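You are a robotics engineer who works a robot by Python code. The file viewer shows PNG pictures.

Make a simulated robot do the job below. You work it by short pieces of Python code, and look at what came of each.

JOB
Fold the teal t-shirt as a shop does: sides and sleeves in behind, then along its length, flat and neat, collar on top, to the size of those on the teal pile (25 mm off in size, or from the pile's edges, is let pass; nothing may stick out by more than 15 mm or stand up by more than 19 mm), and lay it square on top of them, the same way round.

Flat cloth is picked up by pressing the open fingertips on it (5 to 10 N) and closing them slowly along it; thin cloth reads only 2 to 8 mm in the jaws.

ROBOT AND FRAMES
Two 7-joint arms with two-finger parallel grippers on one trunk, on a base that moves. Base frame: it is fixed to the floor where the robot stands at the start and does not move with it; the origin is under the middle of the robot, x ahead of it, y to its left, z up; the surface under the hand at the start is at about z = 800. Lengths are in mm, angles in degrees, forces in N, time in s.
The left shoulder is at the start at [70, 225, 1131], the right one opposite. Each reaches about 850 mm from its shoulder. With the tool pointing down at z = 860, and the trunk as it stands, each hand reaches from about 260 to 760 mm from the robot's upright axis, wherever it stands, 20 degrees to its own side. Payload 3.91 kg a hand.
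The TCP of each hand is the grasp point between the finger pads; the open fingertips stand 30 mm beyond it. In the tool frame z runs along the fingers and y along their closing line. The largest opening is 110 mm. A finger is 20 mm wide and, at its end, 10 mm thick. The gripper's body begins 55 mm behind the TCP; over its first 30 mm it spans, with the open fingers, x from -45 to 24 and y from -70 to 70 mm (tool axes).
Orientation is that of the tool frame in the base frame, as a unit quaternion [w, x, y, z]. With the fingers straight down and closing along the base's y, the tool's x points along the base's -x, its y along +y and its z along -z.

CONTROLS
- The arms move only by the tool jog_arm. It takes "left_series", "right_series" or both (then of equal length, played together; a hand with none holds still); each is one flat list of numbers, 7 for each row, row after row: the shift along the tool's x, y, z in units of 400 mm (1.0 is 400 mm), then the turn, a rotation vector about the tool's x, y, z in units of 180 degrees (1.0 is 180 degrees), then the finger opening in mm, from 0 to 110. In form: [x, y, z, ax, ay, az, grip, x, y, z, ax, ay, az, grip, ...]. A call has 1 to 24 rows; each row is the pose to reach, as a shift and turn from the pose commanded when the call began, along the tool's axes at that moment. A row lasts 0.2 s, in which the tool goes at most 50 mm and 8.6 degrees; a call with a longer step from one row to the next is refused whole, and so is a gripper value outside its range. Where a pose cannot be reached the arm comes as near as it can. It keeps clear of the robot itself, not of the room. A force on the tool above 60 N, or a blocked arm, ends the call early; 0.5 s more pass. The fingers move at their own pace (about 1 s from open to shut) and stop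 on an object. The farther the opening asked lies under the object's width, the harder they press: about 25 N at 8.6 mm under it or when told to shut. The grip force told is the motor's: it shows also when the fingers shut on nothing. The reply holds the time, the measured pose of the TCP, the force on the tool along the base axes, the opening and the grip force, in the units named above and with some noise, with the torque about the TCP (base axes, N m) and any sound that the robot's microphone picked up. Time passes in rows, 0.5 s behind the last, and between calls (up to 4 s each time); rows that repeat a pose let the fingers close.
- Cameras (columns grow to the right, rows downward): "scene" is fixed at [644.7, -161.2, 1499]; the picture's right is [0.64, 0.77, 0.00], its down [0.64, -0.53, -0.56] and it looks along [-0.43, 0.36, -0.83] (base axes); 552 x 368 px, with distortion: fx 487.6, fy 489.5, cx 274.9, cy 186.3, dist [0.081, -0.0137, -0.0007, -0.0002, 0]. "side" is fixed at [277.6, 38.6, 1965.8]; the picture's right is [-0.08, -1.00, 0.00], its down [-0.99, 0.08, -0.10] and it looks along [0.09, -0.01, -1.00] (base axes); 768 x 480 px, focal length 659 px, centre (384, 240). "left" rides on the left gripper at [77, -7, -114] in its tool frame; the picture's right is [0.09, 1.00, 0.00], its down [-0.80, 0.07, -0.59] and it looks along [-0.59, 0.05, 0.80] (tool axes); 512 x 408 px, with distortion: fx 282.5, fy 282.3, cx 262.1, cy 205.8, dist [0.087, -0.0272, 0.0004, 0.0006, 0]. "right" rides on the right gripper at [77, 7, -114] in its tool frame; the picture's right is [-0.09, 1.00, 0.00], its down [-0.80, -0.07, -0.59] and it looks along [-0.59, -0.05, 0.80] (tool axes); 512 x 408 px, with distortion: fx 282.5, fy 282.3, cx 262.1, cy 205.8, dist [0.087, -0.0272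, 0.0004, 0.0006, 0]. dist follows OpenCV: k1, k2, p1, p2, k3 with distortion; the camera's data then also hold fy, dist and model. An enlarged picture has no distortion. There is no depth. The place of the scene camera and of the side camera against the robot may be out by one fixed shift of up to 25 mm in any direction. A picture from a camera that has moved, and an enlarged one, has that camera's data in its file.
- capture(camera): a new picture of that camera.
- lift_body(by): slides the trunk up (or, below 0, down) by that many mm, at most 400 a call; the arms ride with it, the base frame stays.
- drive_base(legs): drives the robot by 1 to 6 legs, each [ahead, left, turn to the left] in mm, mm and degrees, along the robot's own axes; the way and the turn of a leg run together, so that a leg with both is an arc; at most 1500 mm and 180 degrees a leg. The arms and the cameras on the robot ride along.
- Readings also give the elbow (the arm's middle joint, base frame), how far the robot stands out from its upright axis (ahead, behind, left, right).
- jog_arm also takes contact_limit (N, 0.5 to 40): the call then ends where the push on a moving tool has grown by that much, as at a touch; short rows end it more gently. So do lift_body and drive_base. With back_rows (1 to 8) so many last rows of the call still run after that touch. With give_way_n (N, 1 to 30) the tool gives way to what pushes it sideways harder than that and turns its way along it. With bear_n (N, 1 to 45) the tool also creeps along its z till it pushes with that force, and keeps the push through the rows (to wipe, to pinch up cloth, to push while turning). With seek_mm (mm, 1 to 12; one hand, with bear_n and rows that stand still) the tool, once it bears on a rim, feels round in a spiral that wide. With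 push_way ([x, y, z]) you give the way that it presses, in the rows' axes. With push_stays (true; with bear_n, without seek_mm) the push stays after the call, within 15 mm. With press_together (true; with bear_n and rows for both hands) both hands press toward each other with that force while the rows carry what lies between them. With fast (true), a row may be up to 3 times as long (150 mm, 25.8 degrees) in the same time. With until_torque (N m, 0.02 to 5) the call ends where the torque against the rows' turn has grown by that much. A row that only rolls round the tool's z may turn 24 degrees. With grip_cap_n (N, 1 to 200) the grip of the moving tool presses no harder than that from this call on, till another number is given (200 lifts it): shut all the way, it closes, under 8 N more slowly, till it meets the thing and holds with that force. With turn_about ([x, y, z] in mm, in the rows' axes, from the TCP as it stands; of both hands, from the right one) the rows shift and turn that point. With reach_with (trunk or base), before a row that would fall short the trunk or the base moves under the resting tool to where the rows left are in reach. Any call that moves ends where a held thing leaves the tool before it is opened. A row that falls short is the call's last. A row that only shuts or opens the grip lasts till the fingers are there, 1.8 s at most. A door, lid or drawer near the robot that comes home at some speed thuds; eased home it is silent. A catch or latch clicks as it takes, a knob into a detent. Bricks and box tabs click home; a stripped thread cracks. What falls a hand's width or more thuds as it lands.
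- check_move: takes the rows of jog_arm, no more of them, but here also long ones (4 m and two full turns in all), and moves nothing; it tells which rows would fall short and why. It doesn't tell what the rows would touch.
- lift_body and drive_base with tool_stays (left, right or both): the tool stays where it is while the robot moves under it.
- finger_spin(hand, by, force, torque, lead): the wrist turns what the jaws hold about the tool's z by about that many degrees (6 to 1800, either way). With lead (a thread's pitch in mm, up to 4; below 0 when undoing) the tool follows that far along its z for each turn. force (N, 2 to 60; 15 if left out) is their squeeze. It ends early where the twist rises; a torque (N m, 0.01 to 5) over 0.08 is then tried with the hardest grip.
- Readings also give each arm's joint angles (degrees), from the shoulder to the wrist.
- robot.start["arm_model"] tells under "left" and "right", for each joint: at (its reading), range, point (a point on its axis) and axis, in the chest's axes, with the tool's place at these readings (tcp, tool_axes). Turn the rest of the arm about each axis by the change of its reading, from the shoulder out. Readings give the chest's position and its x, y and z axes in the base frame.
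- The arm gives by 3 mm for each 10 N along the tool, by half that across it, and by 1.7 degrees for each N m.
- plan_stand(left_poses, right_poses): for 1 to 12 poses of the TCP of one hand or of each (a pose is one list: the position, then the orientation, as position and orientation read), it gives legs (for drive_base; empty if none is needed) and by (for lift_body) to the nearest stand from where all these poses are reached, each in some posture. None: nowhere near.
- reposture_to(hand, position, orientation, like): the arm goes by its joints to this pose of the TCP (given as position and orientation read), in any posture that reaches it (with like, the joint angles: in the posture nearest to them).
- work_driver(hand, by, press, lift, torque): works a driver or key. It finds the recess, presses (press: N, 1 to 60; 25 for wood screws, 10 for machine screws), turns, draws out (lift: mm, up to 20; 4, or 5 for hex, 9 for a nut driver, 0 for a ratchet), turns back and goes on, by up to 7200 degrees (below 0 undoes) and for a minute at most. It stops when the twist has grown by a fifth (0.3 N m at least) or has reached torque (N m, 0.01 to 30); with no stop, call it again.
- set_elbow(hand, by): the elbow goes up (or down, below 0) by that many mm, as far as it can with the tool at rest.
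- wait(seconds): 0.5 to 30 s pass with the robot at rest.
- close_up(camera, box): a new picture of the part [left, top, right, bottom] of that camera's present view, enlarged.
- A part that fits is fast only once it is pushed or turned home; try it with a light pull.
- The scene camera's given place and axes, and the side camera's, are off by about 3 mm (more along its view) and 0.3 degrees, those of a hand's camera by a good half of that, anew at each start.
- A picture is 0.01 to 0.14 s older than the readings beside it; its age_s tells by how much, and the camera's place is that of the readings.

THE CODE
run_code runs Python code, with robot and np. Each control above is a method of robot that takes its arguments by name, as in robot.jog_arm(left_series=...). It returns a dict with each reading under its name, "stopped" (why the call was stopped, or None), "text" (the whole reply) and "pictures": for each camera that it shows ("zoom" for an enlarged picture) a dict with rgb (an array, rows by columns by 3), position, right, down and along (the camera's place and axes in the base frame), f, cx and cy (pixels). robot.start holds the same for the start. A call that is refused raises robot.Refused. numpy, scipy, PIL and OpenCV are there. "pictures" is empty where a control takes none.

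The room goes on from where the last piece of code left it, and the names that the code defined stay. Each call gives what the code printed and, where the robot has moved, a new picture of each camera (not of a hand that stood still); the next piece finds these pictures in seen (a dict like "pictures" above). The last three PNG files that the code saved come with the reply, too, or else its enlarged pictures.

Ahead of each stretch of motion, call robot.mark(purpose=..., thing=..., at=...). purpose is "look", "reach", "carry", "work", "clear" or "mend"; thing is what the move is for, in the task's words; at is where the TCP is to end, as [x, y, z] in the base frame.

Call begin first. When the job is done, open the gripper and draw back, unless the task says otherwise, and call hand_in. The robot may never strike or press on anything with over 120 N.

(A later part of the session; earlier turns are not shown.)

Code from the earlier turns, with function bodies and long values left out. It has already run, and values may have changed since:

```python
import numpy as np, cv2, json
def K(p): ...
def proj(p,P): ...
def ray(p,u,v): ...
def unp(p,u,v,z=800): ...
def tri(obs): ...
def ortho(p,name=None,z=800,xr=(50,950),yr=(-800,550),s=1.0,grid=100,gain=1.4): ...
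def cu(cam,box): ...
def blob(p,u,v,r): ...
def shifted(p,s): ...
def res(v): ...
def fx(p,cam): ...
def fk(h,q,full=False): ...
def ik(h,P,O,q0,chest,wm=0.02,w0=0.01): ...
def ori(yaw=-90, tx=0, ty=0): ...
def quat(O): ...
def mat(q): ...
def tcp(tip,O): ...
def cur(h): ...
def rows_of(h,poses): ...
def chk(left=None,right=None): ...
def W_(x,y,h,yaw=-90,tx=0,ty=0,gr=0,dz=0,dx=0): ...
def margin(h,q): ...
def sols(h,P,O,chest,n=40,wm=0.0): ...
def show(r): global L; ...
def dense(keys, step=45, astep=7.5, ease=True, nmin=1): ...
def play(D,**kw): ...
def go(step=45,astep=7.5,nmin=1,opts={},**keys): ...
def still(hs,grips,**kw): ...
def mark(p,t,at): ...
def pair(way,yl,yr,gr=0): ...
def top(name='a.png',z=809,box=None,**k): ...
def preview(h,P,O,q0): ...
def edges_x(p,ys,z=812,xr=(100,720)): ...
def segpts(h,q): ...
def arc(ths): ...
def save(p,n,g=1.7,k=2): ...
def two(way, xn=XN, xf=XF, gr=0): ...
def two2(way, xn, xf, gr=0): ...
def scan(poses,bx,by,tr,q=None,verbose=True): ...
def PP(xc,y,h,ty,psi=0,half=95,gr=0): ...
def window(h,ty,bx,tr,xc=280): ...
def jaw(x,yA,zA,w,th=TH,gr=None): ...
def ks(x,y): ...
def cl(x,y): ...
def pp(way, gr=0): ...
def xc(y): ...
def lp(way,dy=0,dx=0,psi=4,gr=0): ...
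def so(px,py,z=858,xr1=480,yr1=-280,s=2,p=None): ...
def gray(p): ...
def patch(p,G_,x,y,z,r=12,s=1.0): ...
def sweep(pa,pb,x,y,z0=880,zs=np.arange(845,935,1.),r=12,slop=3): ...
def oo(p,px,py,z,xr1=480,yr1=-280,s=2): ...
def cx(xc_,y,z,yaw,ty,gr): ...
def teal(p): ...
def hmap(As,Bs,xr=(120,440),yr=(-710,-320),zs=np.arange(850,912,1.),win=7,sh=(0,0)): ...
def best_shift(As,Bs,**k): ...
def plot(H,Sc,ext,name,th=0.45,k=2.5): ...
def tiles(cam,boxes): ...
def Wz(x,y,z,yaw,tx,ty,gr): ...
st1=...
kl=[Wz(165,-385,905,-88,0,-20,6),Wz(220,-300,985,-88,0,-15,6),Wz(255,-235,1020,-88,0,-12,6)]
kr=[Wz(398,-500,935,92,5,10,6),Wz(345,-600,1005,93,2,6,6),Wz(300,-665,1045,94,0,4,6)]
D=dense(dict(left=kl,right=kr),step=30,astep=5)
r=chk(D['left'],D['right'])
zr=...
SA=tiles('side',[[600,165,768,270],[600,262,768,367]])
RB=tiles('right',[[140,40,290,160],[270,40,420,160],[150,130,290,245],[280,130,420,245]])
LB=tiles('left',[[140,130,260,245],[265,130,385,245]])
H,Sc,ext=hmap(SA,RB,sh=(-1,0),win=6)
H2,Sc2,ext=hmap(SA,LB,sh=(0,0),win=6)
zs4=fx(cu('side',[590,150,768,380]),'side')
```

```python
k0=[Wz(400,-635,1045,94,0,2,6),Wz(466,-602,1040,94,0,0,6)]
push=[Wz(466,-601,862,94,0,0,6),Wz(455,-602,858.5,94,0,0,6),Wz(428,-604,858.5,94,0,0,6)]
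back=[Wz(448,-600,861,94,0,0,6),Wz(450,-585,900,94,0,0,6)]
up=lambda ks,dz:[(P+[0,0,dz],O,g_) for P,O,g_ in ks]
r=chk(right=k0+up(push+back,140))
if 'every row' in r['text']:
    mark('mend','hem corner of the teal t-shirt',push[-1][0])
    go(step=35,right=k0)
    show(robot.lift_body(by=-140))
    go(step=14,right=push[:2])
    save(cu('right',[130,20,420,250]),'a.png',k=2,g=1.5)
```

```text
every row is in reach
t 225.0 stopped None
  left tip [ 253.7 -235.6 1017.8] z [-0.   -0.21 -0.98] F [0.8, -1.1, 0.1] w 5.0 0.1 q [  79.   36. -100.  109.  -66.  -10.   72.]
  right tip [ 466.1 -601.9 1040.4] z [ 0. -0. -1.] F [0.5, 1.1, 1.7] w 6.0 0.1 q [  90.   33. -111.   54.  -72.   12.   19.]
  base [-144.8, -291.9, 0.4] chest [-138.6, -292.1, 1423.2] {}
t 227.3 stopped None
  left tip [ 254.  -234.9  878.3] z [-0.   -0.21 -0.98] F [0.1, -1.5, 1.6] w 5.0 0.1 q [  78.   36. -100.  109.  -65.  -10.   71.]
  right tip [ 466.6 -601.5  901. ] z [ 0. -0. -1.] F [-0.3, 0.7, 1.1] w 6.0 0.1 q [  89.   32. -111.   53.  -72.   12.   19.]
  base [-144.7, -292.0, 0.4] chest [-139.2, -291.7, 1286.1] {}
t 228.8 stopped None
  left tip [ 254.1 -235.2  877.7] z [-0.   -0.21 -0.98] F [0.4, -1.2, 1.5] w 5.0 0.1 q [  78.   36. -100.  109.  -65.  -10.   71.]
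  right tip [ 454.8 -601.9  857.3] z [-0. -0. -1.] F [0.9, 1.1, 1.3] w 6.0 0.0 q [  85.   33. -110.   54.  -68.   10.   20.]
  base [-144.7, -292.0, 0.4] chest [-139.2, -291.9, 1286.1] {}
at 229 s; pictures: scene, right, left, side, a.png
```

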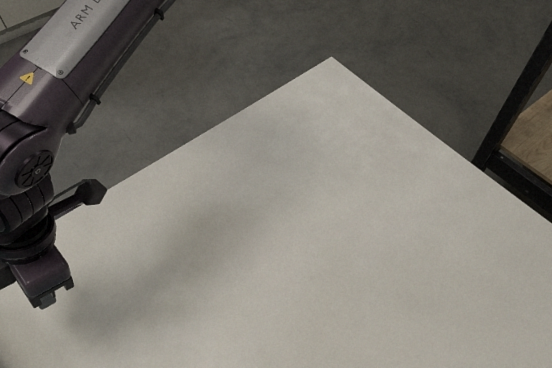

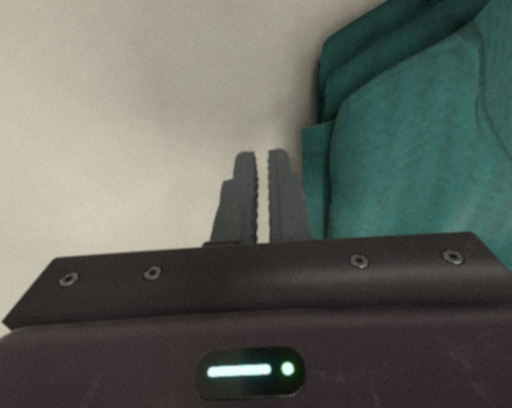

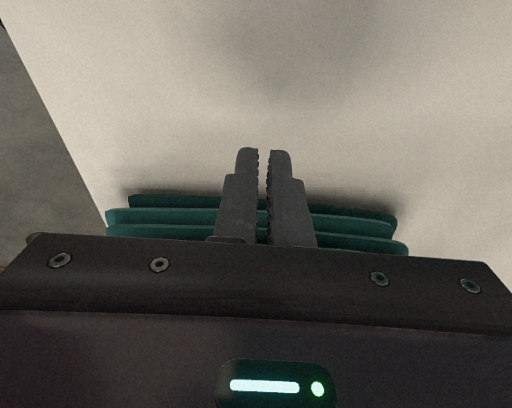

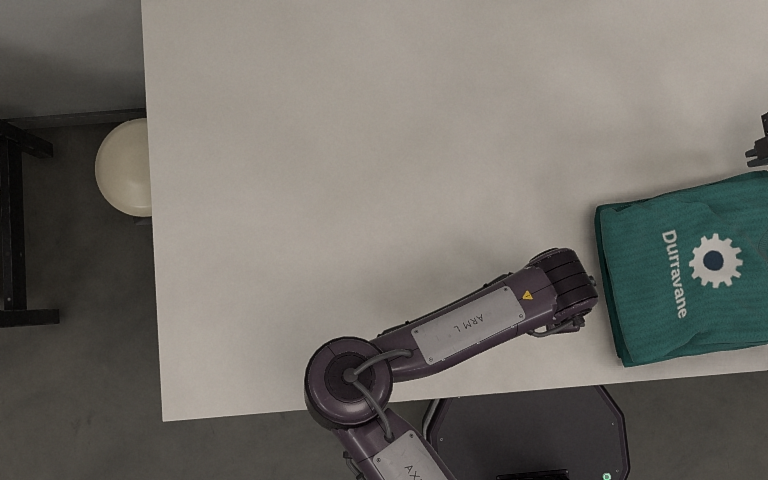

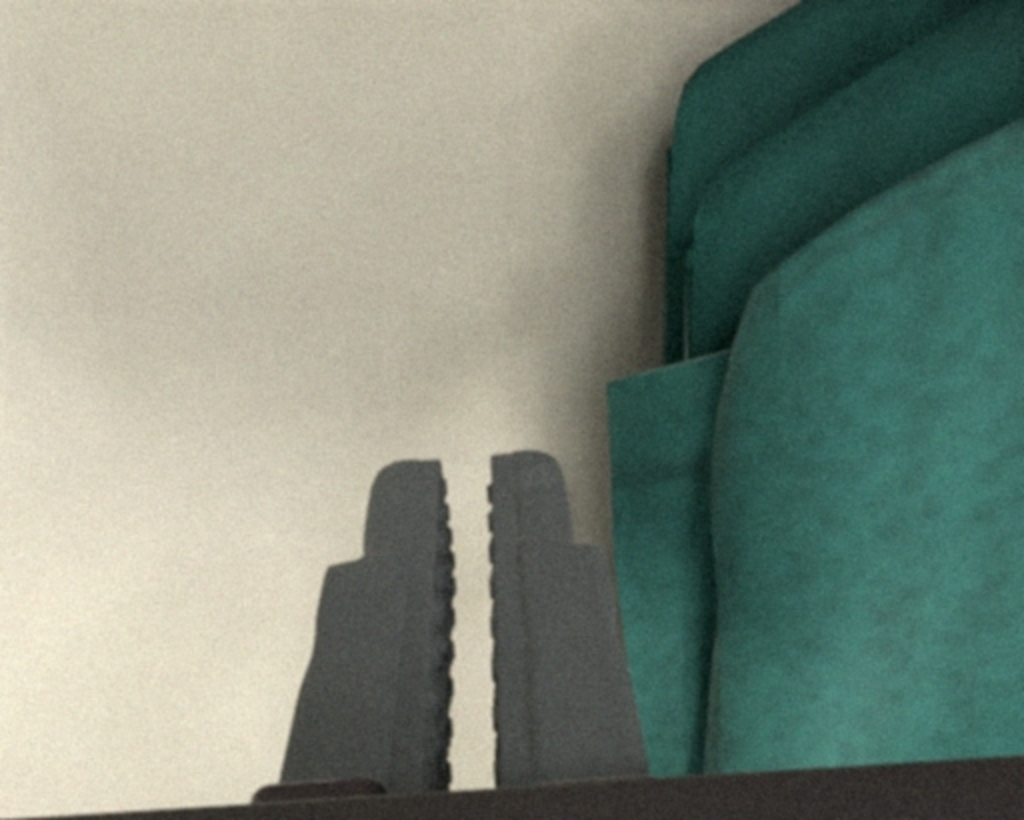

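```python
zq=cu('right',[130,20,420,250])
X,e=tri([(zq,608/2,383/2),(zr,171/2,331/2)]);print('hem corner',np.round(X,1),e)
print('pile top corner',tri([(zq,700/2,200/2),(zr,190/2,258/2)]))
print('our shoulder',tri([(zq,757/2,285/2),(zr,192/2,290/2)]))
```

```text
hem corner [ 434.3 -620.2  856.7] [array([0. , 0.2]), array([ 0. , -0.1])]
pile top corner (array([ 422.26454915, -644.28356385,  850.04543436]), [array([-0.2, -2.1]), array([0.3, 0.8])])
our shoulder (array([ 417.72876394, -638.56447187,  868.46161233]), [array([-0. , -4.1]), array([0.3, 1.5])])
at 229 s; pictures: 284_zoom.png
```

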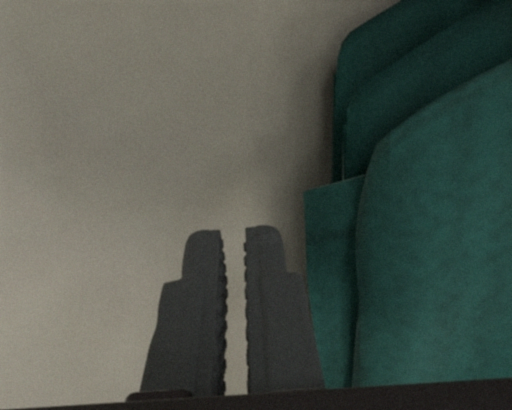

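```python
r=go(step=8,astep=5,right=[Wz(452,-606,852.5,94,-10,0,6)])
r=go(step=4,right=[Wz(430,-608,852,94,-11,0,6)],opts=dict(contact_limit=6))
save(cu('right',[130,20,420,250]),'a.png',k=2,g=1.5)
r=go(step=14,right=[Wz(448,-604,856,94,-10,0,6),Wz(450,-590,890,94,-5,0,6),Wz(430,-560,925,94,0,3,6)])
save(cu('right',[130,0,420,230]),'b.png',k=2,g=1.5)
zs4=fx(cu('side',[590,150,768,380]),'side');ortho(zs4,'c.png',z=865,xr=(110,450),yr=(-630,-300),s=2.8,grid=50,gain=2.0);
```

```text
t 229.7 stopped None
  left tip [ 254.2 -233.9  877.6] z [-0.   -0.21 -0.98] F [0.3, -0.5, 0.4] w 5.0 0.0 q [  78.   36. -100.  109.  -65.  -10.   71.]
  right tip [ 455.  -604.6  853.1] z [-0.17 -0.   -0.98] F [-0.5, 0.7, 1.0] w 6.0 0.1 q [  80.   11. -131.   18.  -75.   39.    8.]
  base [-144.7, -291.9, 0.4] chest [-138.6, -290.1, 1286.6] {}
t 231.5 stopped None
  left tip [ 254.3 -234.7  877.5] z [-0.   -0.21 -0.98] F [0.4, -0.3, -0.4] w 5.0 0.1 q [  78.   36. -100.  109.  -65.  -10.   71.]
  right tip [ 429.  -609.3  852.5] z [-0.18  0.   -0.98] F [1.7, 1.7, 3.5] w 5.7 0.1 q [  84.   24. -118.   40.  -75.   23.   14.]
  base [-144.7, -292.0, 0.4] chest [-138.8, -291.4, 1286.1] {}
t 234.8 stopped None
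  left tip [ 254.3 -234.9  877.6] z [-0.   -0.21 -0.98] F [1.9, -0.8, -0.6] w 5.0 0.1 q [  78.   36. -100.  109.  -65.  -10.   71.]
  right tip [ 427.7 -560.1  924.1] z [-0.01  0.05 -1.  ] F [-0.3, 0.8, -0.6] w 6.0 0.1 q [  94.   39. -110.   72.  -72.   11.   30.]
  base [-144.7, -292.0, 0.4] chest [-139.1, -291.6, 1288.2] {}
at 235 s; pictures: scene, right, side, a.png, b.png, c.png
```

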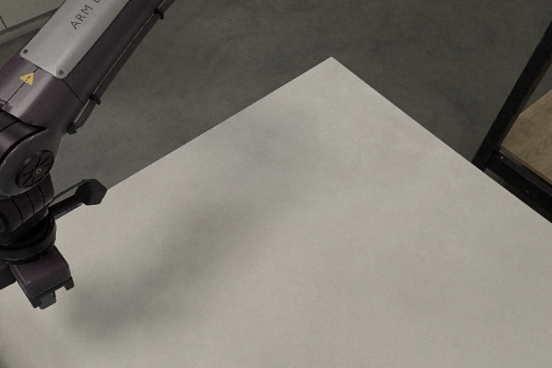

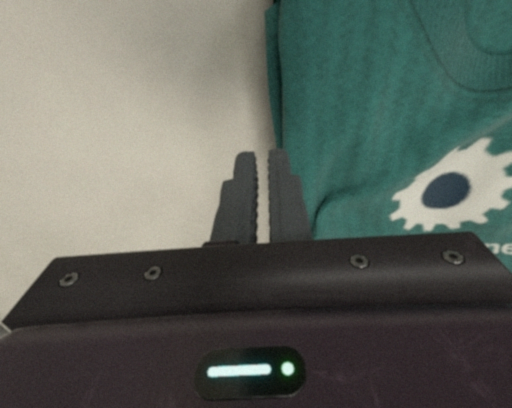

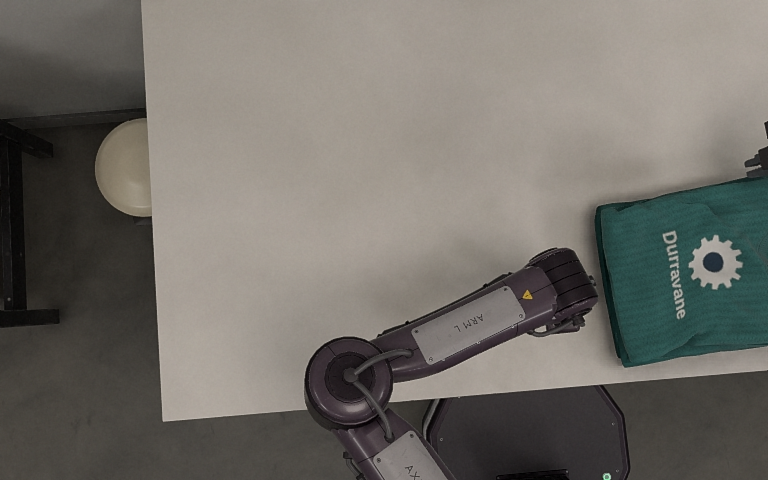

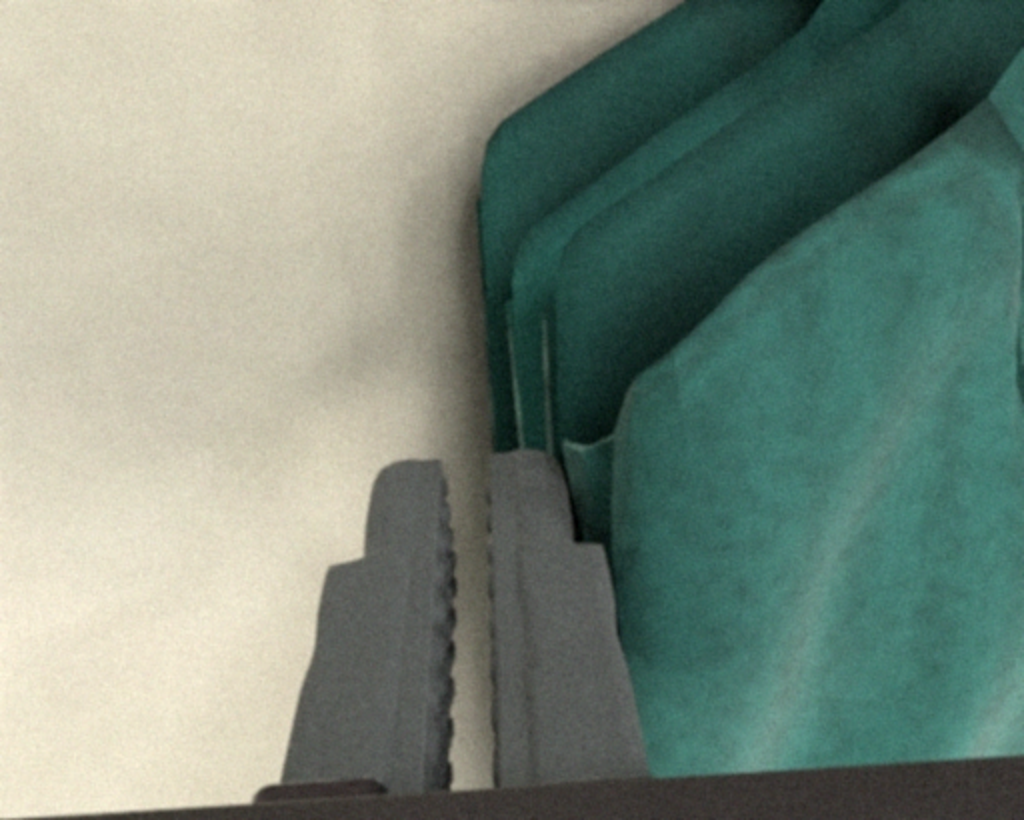

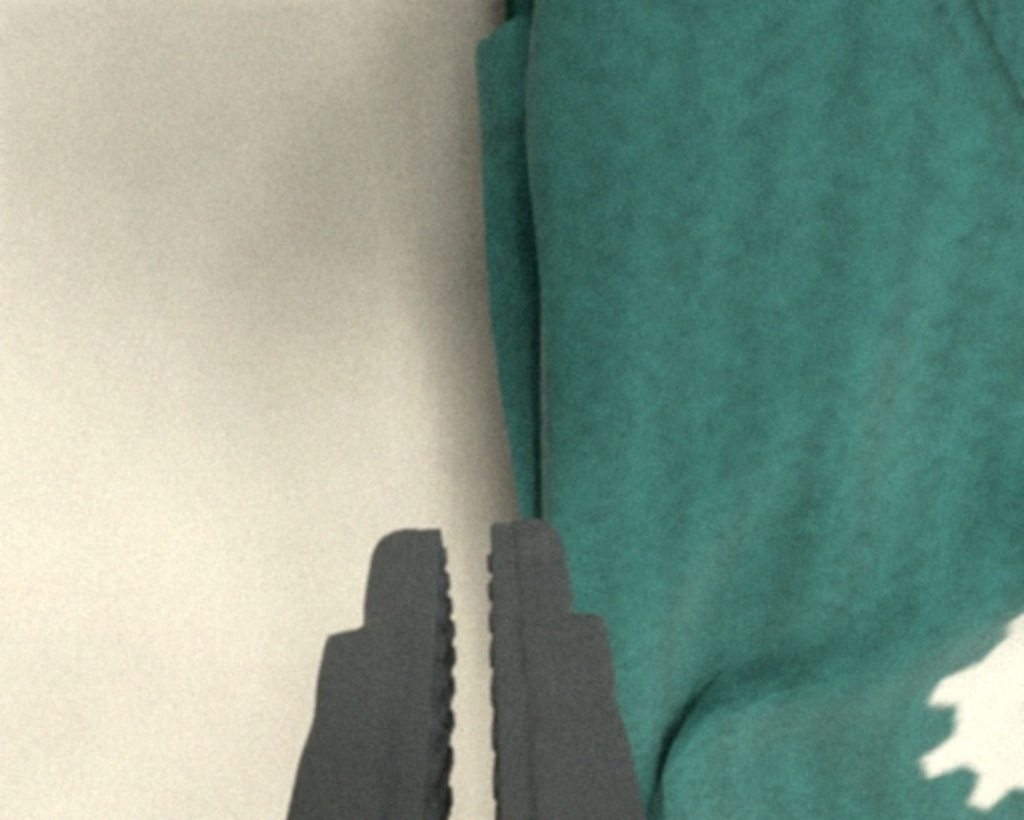

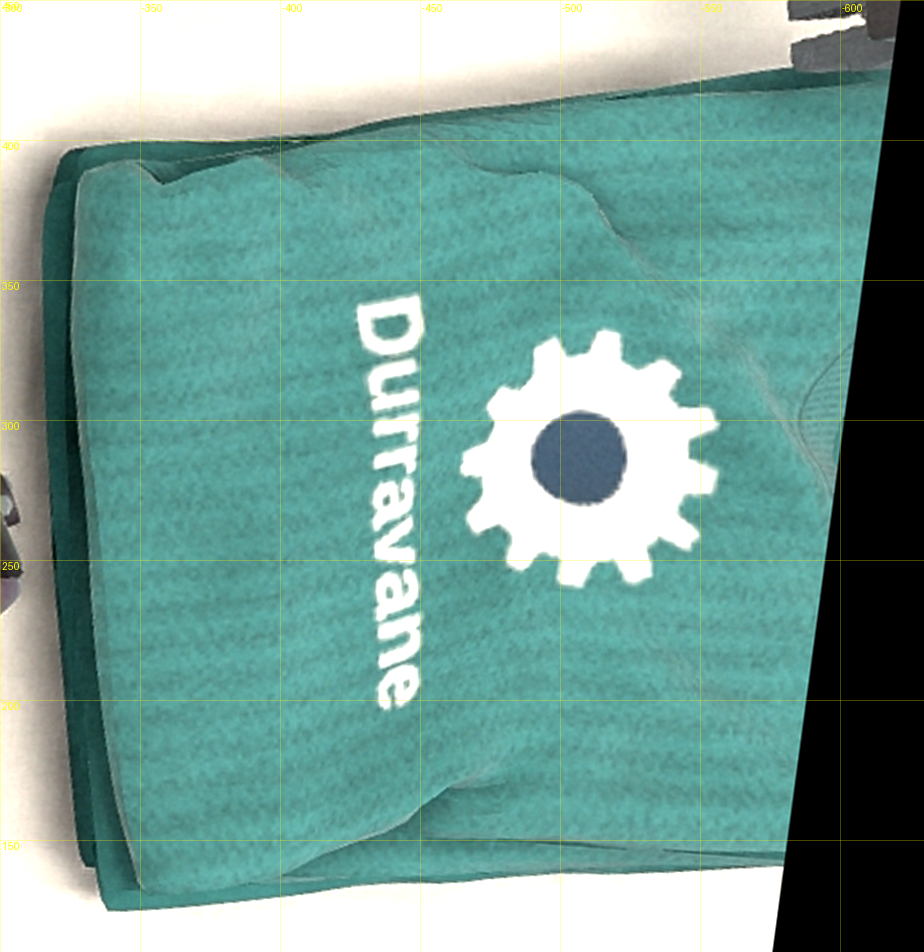

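```python
kl=[Wz(245,-262,925,-88,0,-13,6),Wz(185,-400,930,-88,0,-15,6),Wz(169,-450,905,-88,0,-12,6),Wz(169,-452,880,-88,0,-12,6)]
kr=[Wz(420,-545,926,94,0,3,6),Wz(395,-505,922,94,0,3,6),Wz(381,-486,905,94,0,3,6),Wz(381,-485,880,94,0,3,6)]
D=dense(dict(left=kl,right=kr),step=22,astep=5)
k2l=[Wz(169,-448,905,-88,0,-12,6),Wz(175,-380,940,-88,0,-12,20),Wz(185,-270,965,-88,0,-8,40),Wz(190,-200,975,-88,0,-5,50)]
k2r=[Wz(381,-485,905,94,0,3,6),Wz(372,-420,920,94,0,5,6),Wz(362,-366,905,94,0,6,6),Wz(362,-364,880,94,0,6,6)]
r=chk(kl+k2l,kr+k2r)
if 'every row' in r['text']:
    mark('mend','folded teal t-shirt on the pile',kr[-1][0])
    r=play(D)
    if not r['stopped']:
        still(('left','right'),[6]*10,bear_n=7)
        r=go(step=22,left=k2l,right=k2r)
        if not r['stopped']: still(('right',),[6]*10,bear_n=7)
```

```text
every row is in reach
t 239.1 stopped None
  left tip [ 170.5 -452.7  879.5] z [ 0.   -0.21 -0.98] F [0.7, 0.9, -0.4] w 5.0 0.1 q [  79.   -6. -103.   93.  -67.  -13.   98.]
  right tip [ 381.1 -485.4  879.8] z [ 0.    0.05 -1.  ] F [-0.1, 0.6, 0.4] w 6.0 0.1 q [  88.   37. -109.   84.  -68.    2.   44.]
  base [-144.7, -292.0, 0.4] chest [-139.4, -292.9, 1286.9] {}
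t 241.6 stopped None
  left tip [ 170.4 -454.8  869.7] z [ 0.   -0.21 -0.98] F [-0.1, 2.3, 6.0] w 5.0 0.1 q [  78.   -7. -104.   91.  -66.  -14.   97.]
  right tip [ 381.2 -484.4  869. ] z [ 0.    0.05 -1.  ] F [0.0, -1.5, 6.8] w 6.0 0.4 q [  87.   37. -109.   83.  -67.    2.   43.]
  base [-144.8, -291.9, 0.4] chest [-140.7, -292.2, 1287.0] {'left_mean force': [0.38, 1.7, 2.81], 'right_mean force': [-0.32, -0.18, 2.77]}
t 245.7 stopped None
  left tip [ 190.3 -200.7  972.4] z [ 0.   -0.09 -1.  ] F [1.7, -0.4, -1.5] w 49.9 0.0 q [ 103.   37. -108.  130.  -71.    1.   93.]
  right tip [ 361.3 -363.   878.6] z [ 0.    0.11 -0.99] F [-0.2, 0.8, 1.3] w 6.0 0.0 q [  86.   25. -105.   84.  -67.    0.   56.]
  base [-144.7, -292.0, 0.4] chest [-139.5, -290.6, 1286.6] {}
t 247.9 stopped None
  left tip [ 190.3 -200.7  972.5] z [ 0.   -0.09 -1.  ] F [1.7, -0.5, -1.5] w 49.9 0.1 q [ 103.   37. -108.  130.  -71.    1.   93.]
  right tip [ 361.7 -362.5  870.4] z [ 0.    0.11 -0.99] F [0.7, 0.6, 6.3] w 6.0 0.5 q [  85.   24. -105.   83.  -66.    0.   55.]
  base [-144.7, -292.0, 0.4] chest [-140.0, -290.5, 1286.7] {'left_mean force': [1.8, -0.44, -1.4], 'right_mean force': [0.33, 0.56, 3.2]}
at 248 s; pictures: scene, right, left, side
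```

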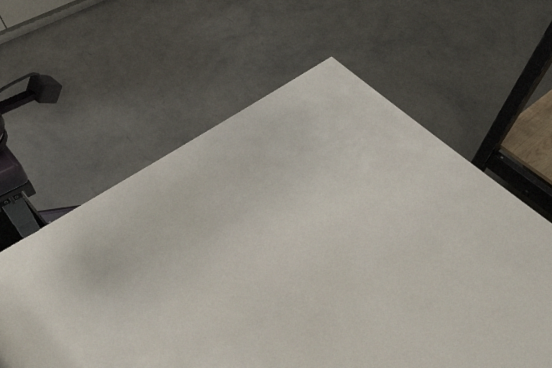

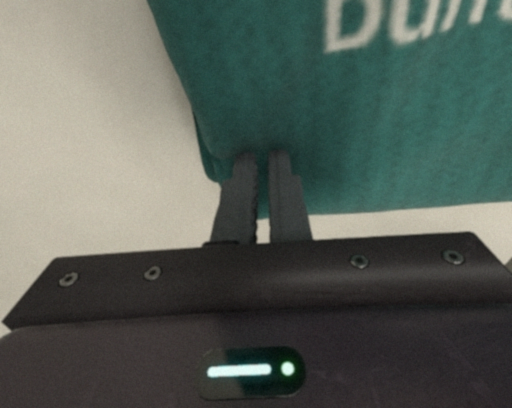

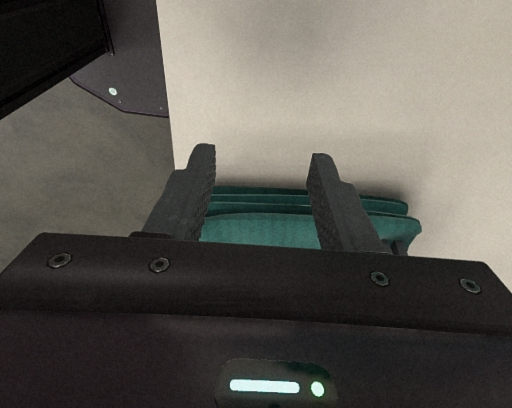

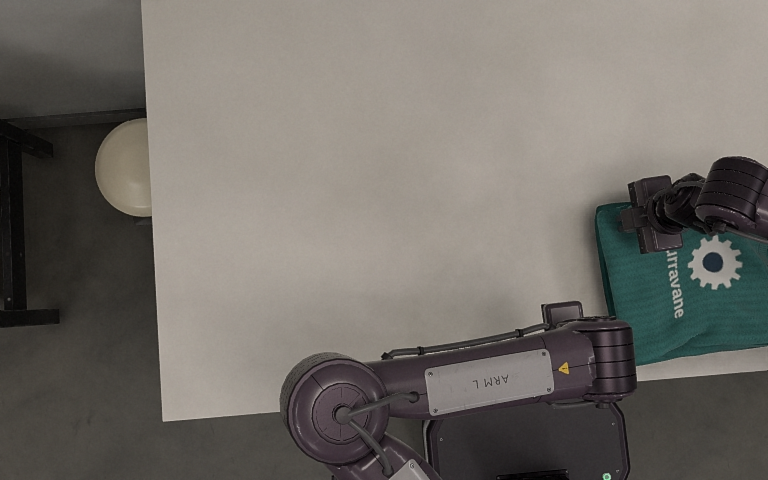

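```python
kl=[Wz(195,-190,975,-88,0,-5,60),Wz(215,-150,985,-88,0,-5,90),Wz(240,-110,995,-88,0,-5,110)]
kr=[Wz(362,-364,905,94,0,6,6),Wz(335,-500,1000,94,0,6,80),Wz(295,-655,1070,94,0,8,110)]
D=dense(dict(left=kl,right=kr),step=30,astep=5);r=chk(D['left'],D['right'])
if 'every row' in r['text']:
    mark('clear','folded teal t-shirt on the pile',kr[-1][0]);play(D)
    PR4=robot.capture(camera='right')['pictures']['right']
    SA=tiles('side',[[590,165,768,276],[590,260,768,371]])
    RB=tiles('right',[[150,50,290,160],[250,50,400,160],[160,140,290,245],[250,140,390,245]])
    H,Sc,ext=hmap(SA,RB,sh=(-1,0),win=6);plot(H,Sc,ext,'a.png',th=0.5)
    zs4=fx(cu('side',[590,150,768,380]),'side');ortho(zs4,'b.png',z=870,xr=(110,450),yr=(-630,-300),s=2.8,grid=50,gain=2.0)
    zr=cu('right',[110,20,410,250]);save(zr,'c.png',k=2,g=1.5)
```

```text
every row is in reach
t 251.9 stopped None
  left tip [ 239.8 -110.9  995.9] z [-0.01 -0.08 -1.  ] F [0.8, -0.3, -1.1] w 110.0 0.1 q [ 111.   53. -113.  125.  -74.    8.   73.]
  right tip [ 294.4 -655.2 1068.9] z [ 0.    0.14 -0.99] F [1.2, 1.8, -0.2] w 107.8 0.2 q [ 138.   70. -133.  105.  -84.   22.   26.]
  base [-144.7, -292.0, 0.4] chest [-140.5, -291.8, 1285.7] {}
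at 252 s; pictures: scene, right, left, side, a.png, b.png, c.png
```

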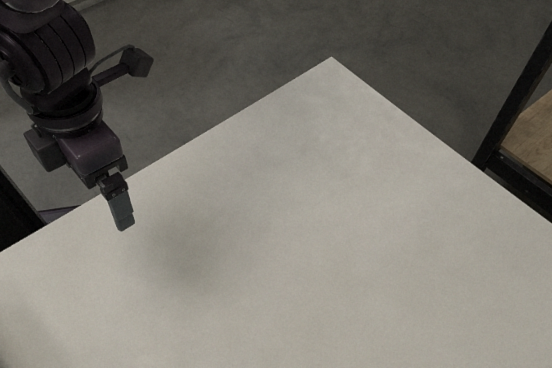

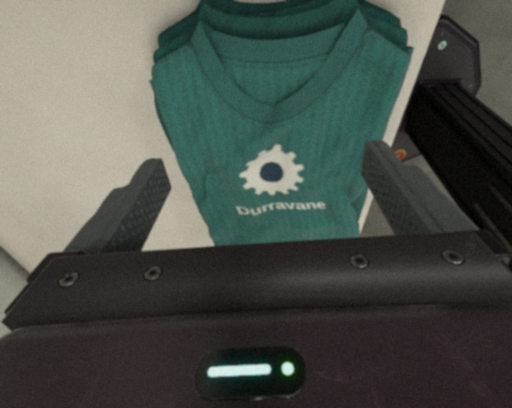

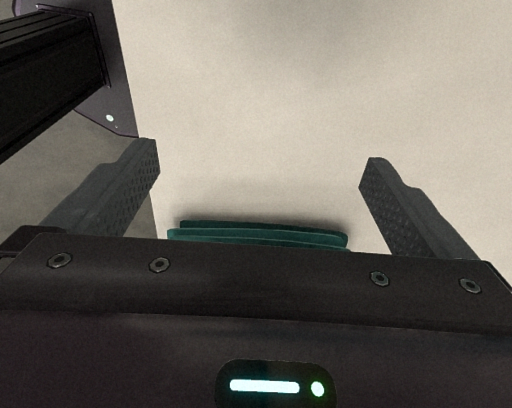

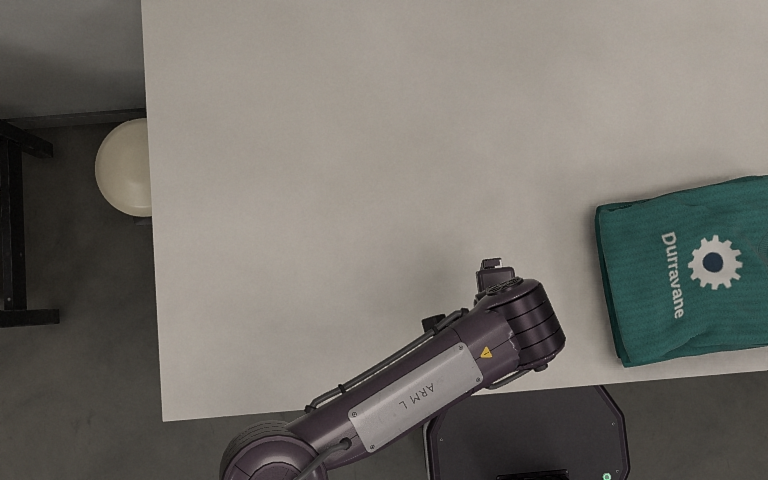

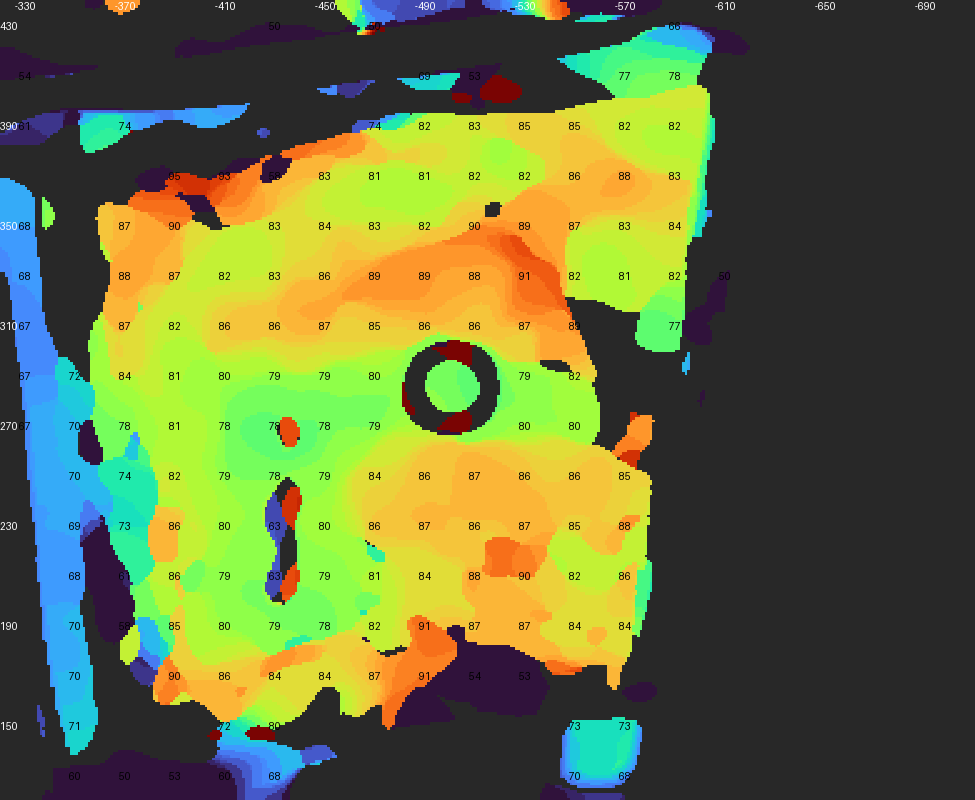

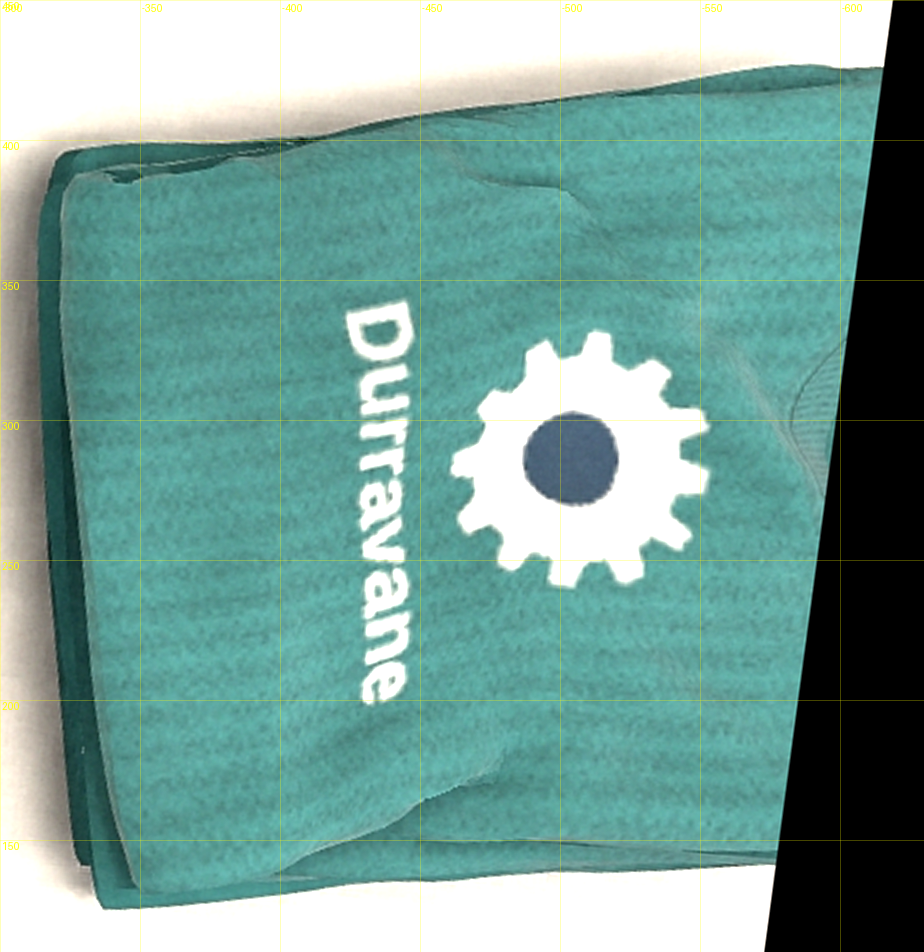

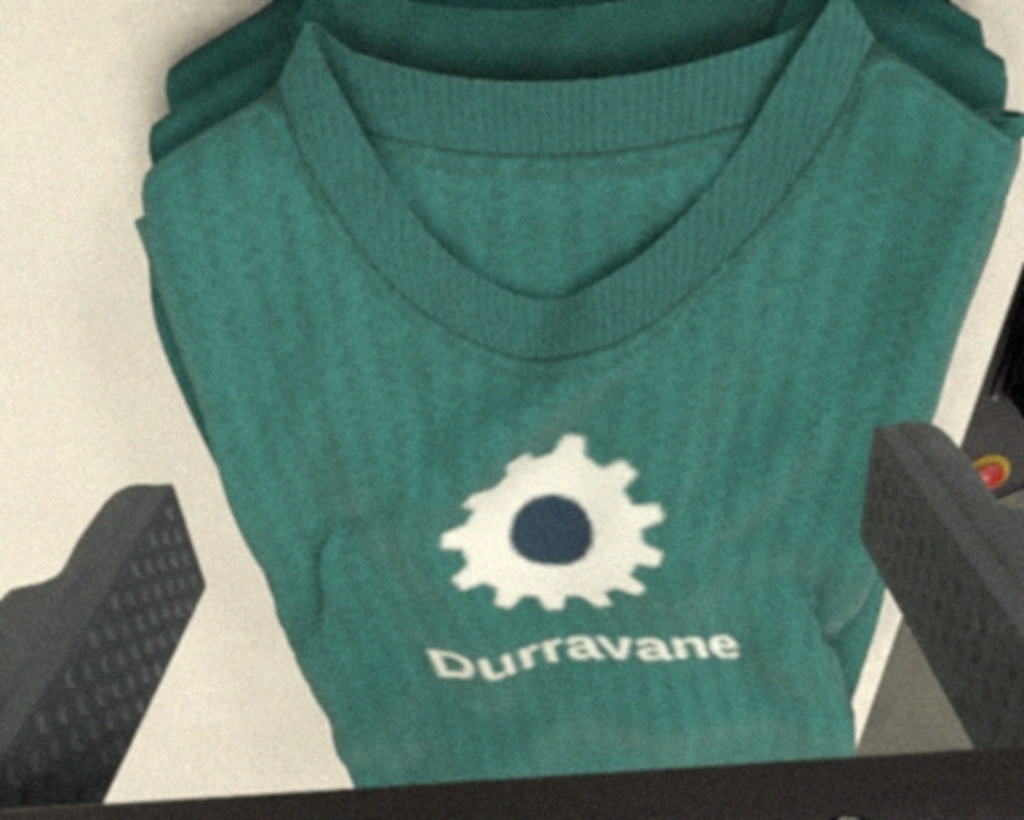

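```python
print(edges_x(zs4,[-355,-400,-450,-500,-550],z=868,xr=(105,460)))
for n,(u,v,z) in dict(collar_far=(307,20,865),collar_near=(850,0,865),shoulder_far=(148,180,868),shoulder_near=(1018,140,868),hem_far=(137,220,857)).items():
    print(n,np.round(unp(zr,u/2,v/2,z)))
ortho(PR4,'a.png',z=868,xr=(90,470),yr=(-730,-320),s=2,grid=50,gain=1.4);
```

```text
{-355: (np.float64(126.5), np.float64(399.0)), -400: (np.float64(131.0), np.float64(400.0)), -450: (np.float64(136.0), np.float64(408.5)), -500: (np.float64(139.5), np.float64(414.5)), -550: (np.float64(140.5), np.float64(421.5))}
collar_far [ 357. -680.  865.]
collar_near [ 198. -682.  865.]
shoulder_far [ 415. -637.  868.]
shoulder_near [ 138. -645.  868.]
hem_far [ 426. -620.  857.]
at 252 s; pictures: a.png
```

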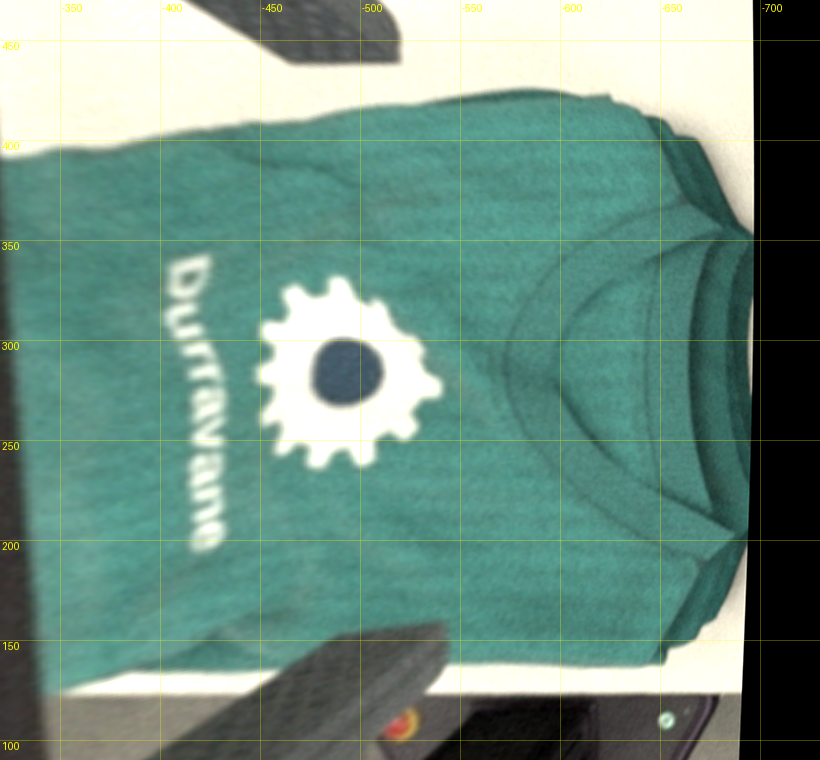

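Request:
hand_in()

```text
Handed in.
```

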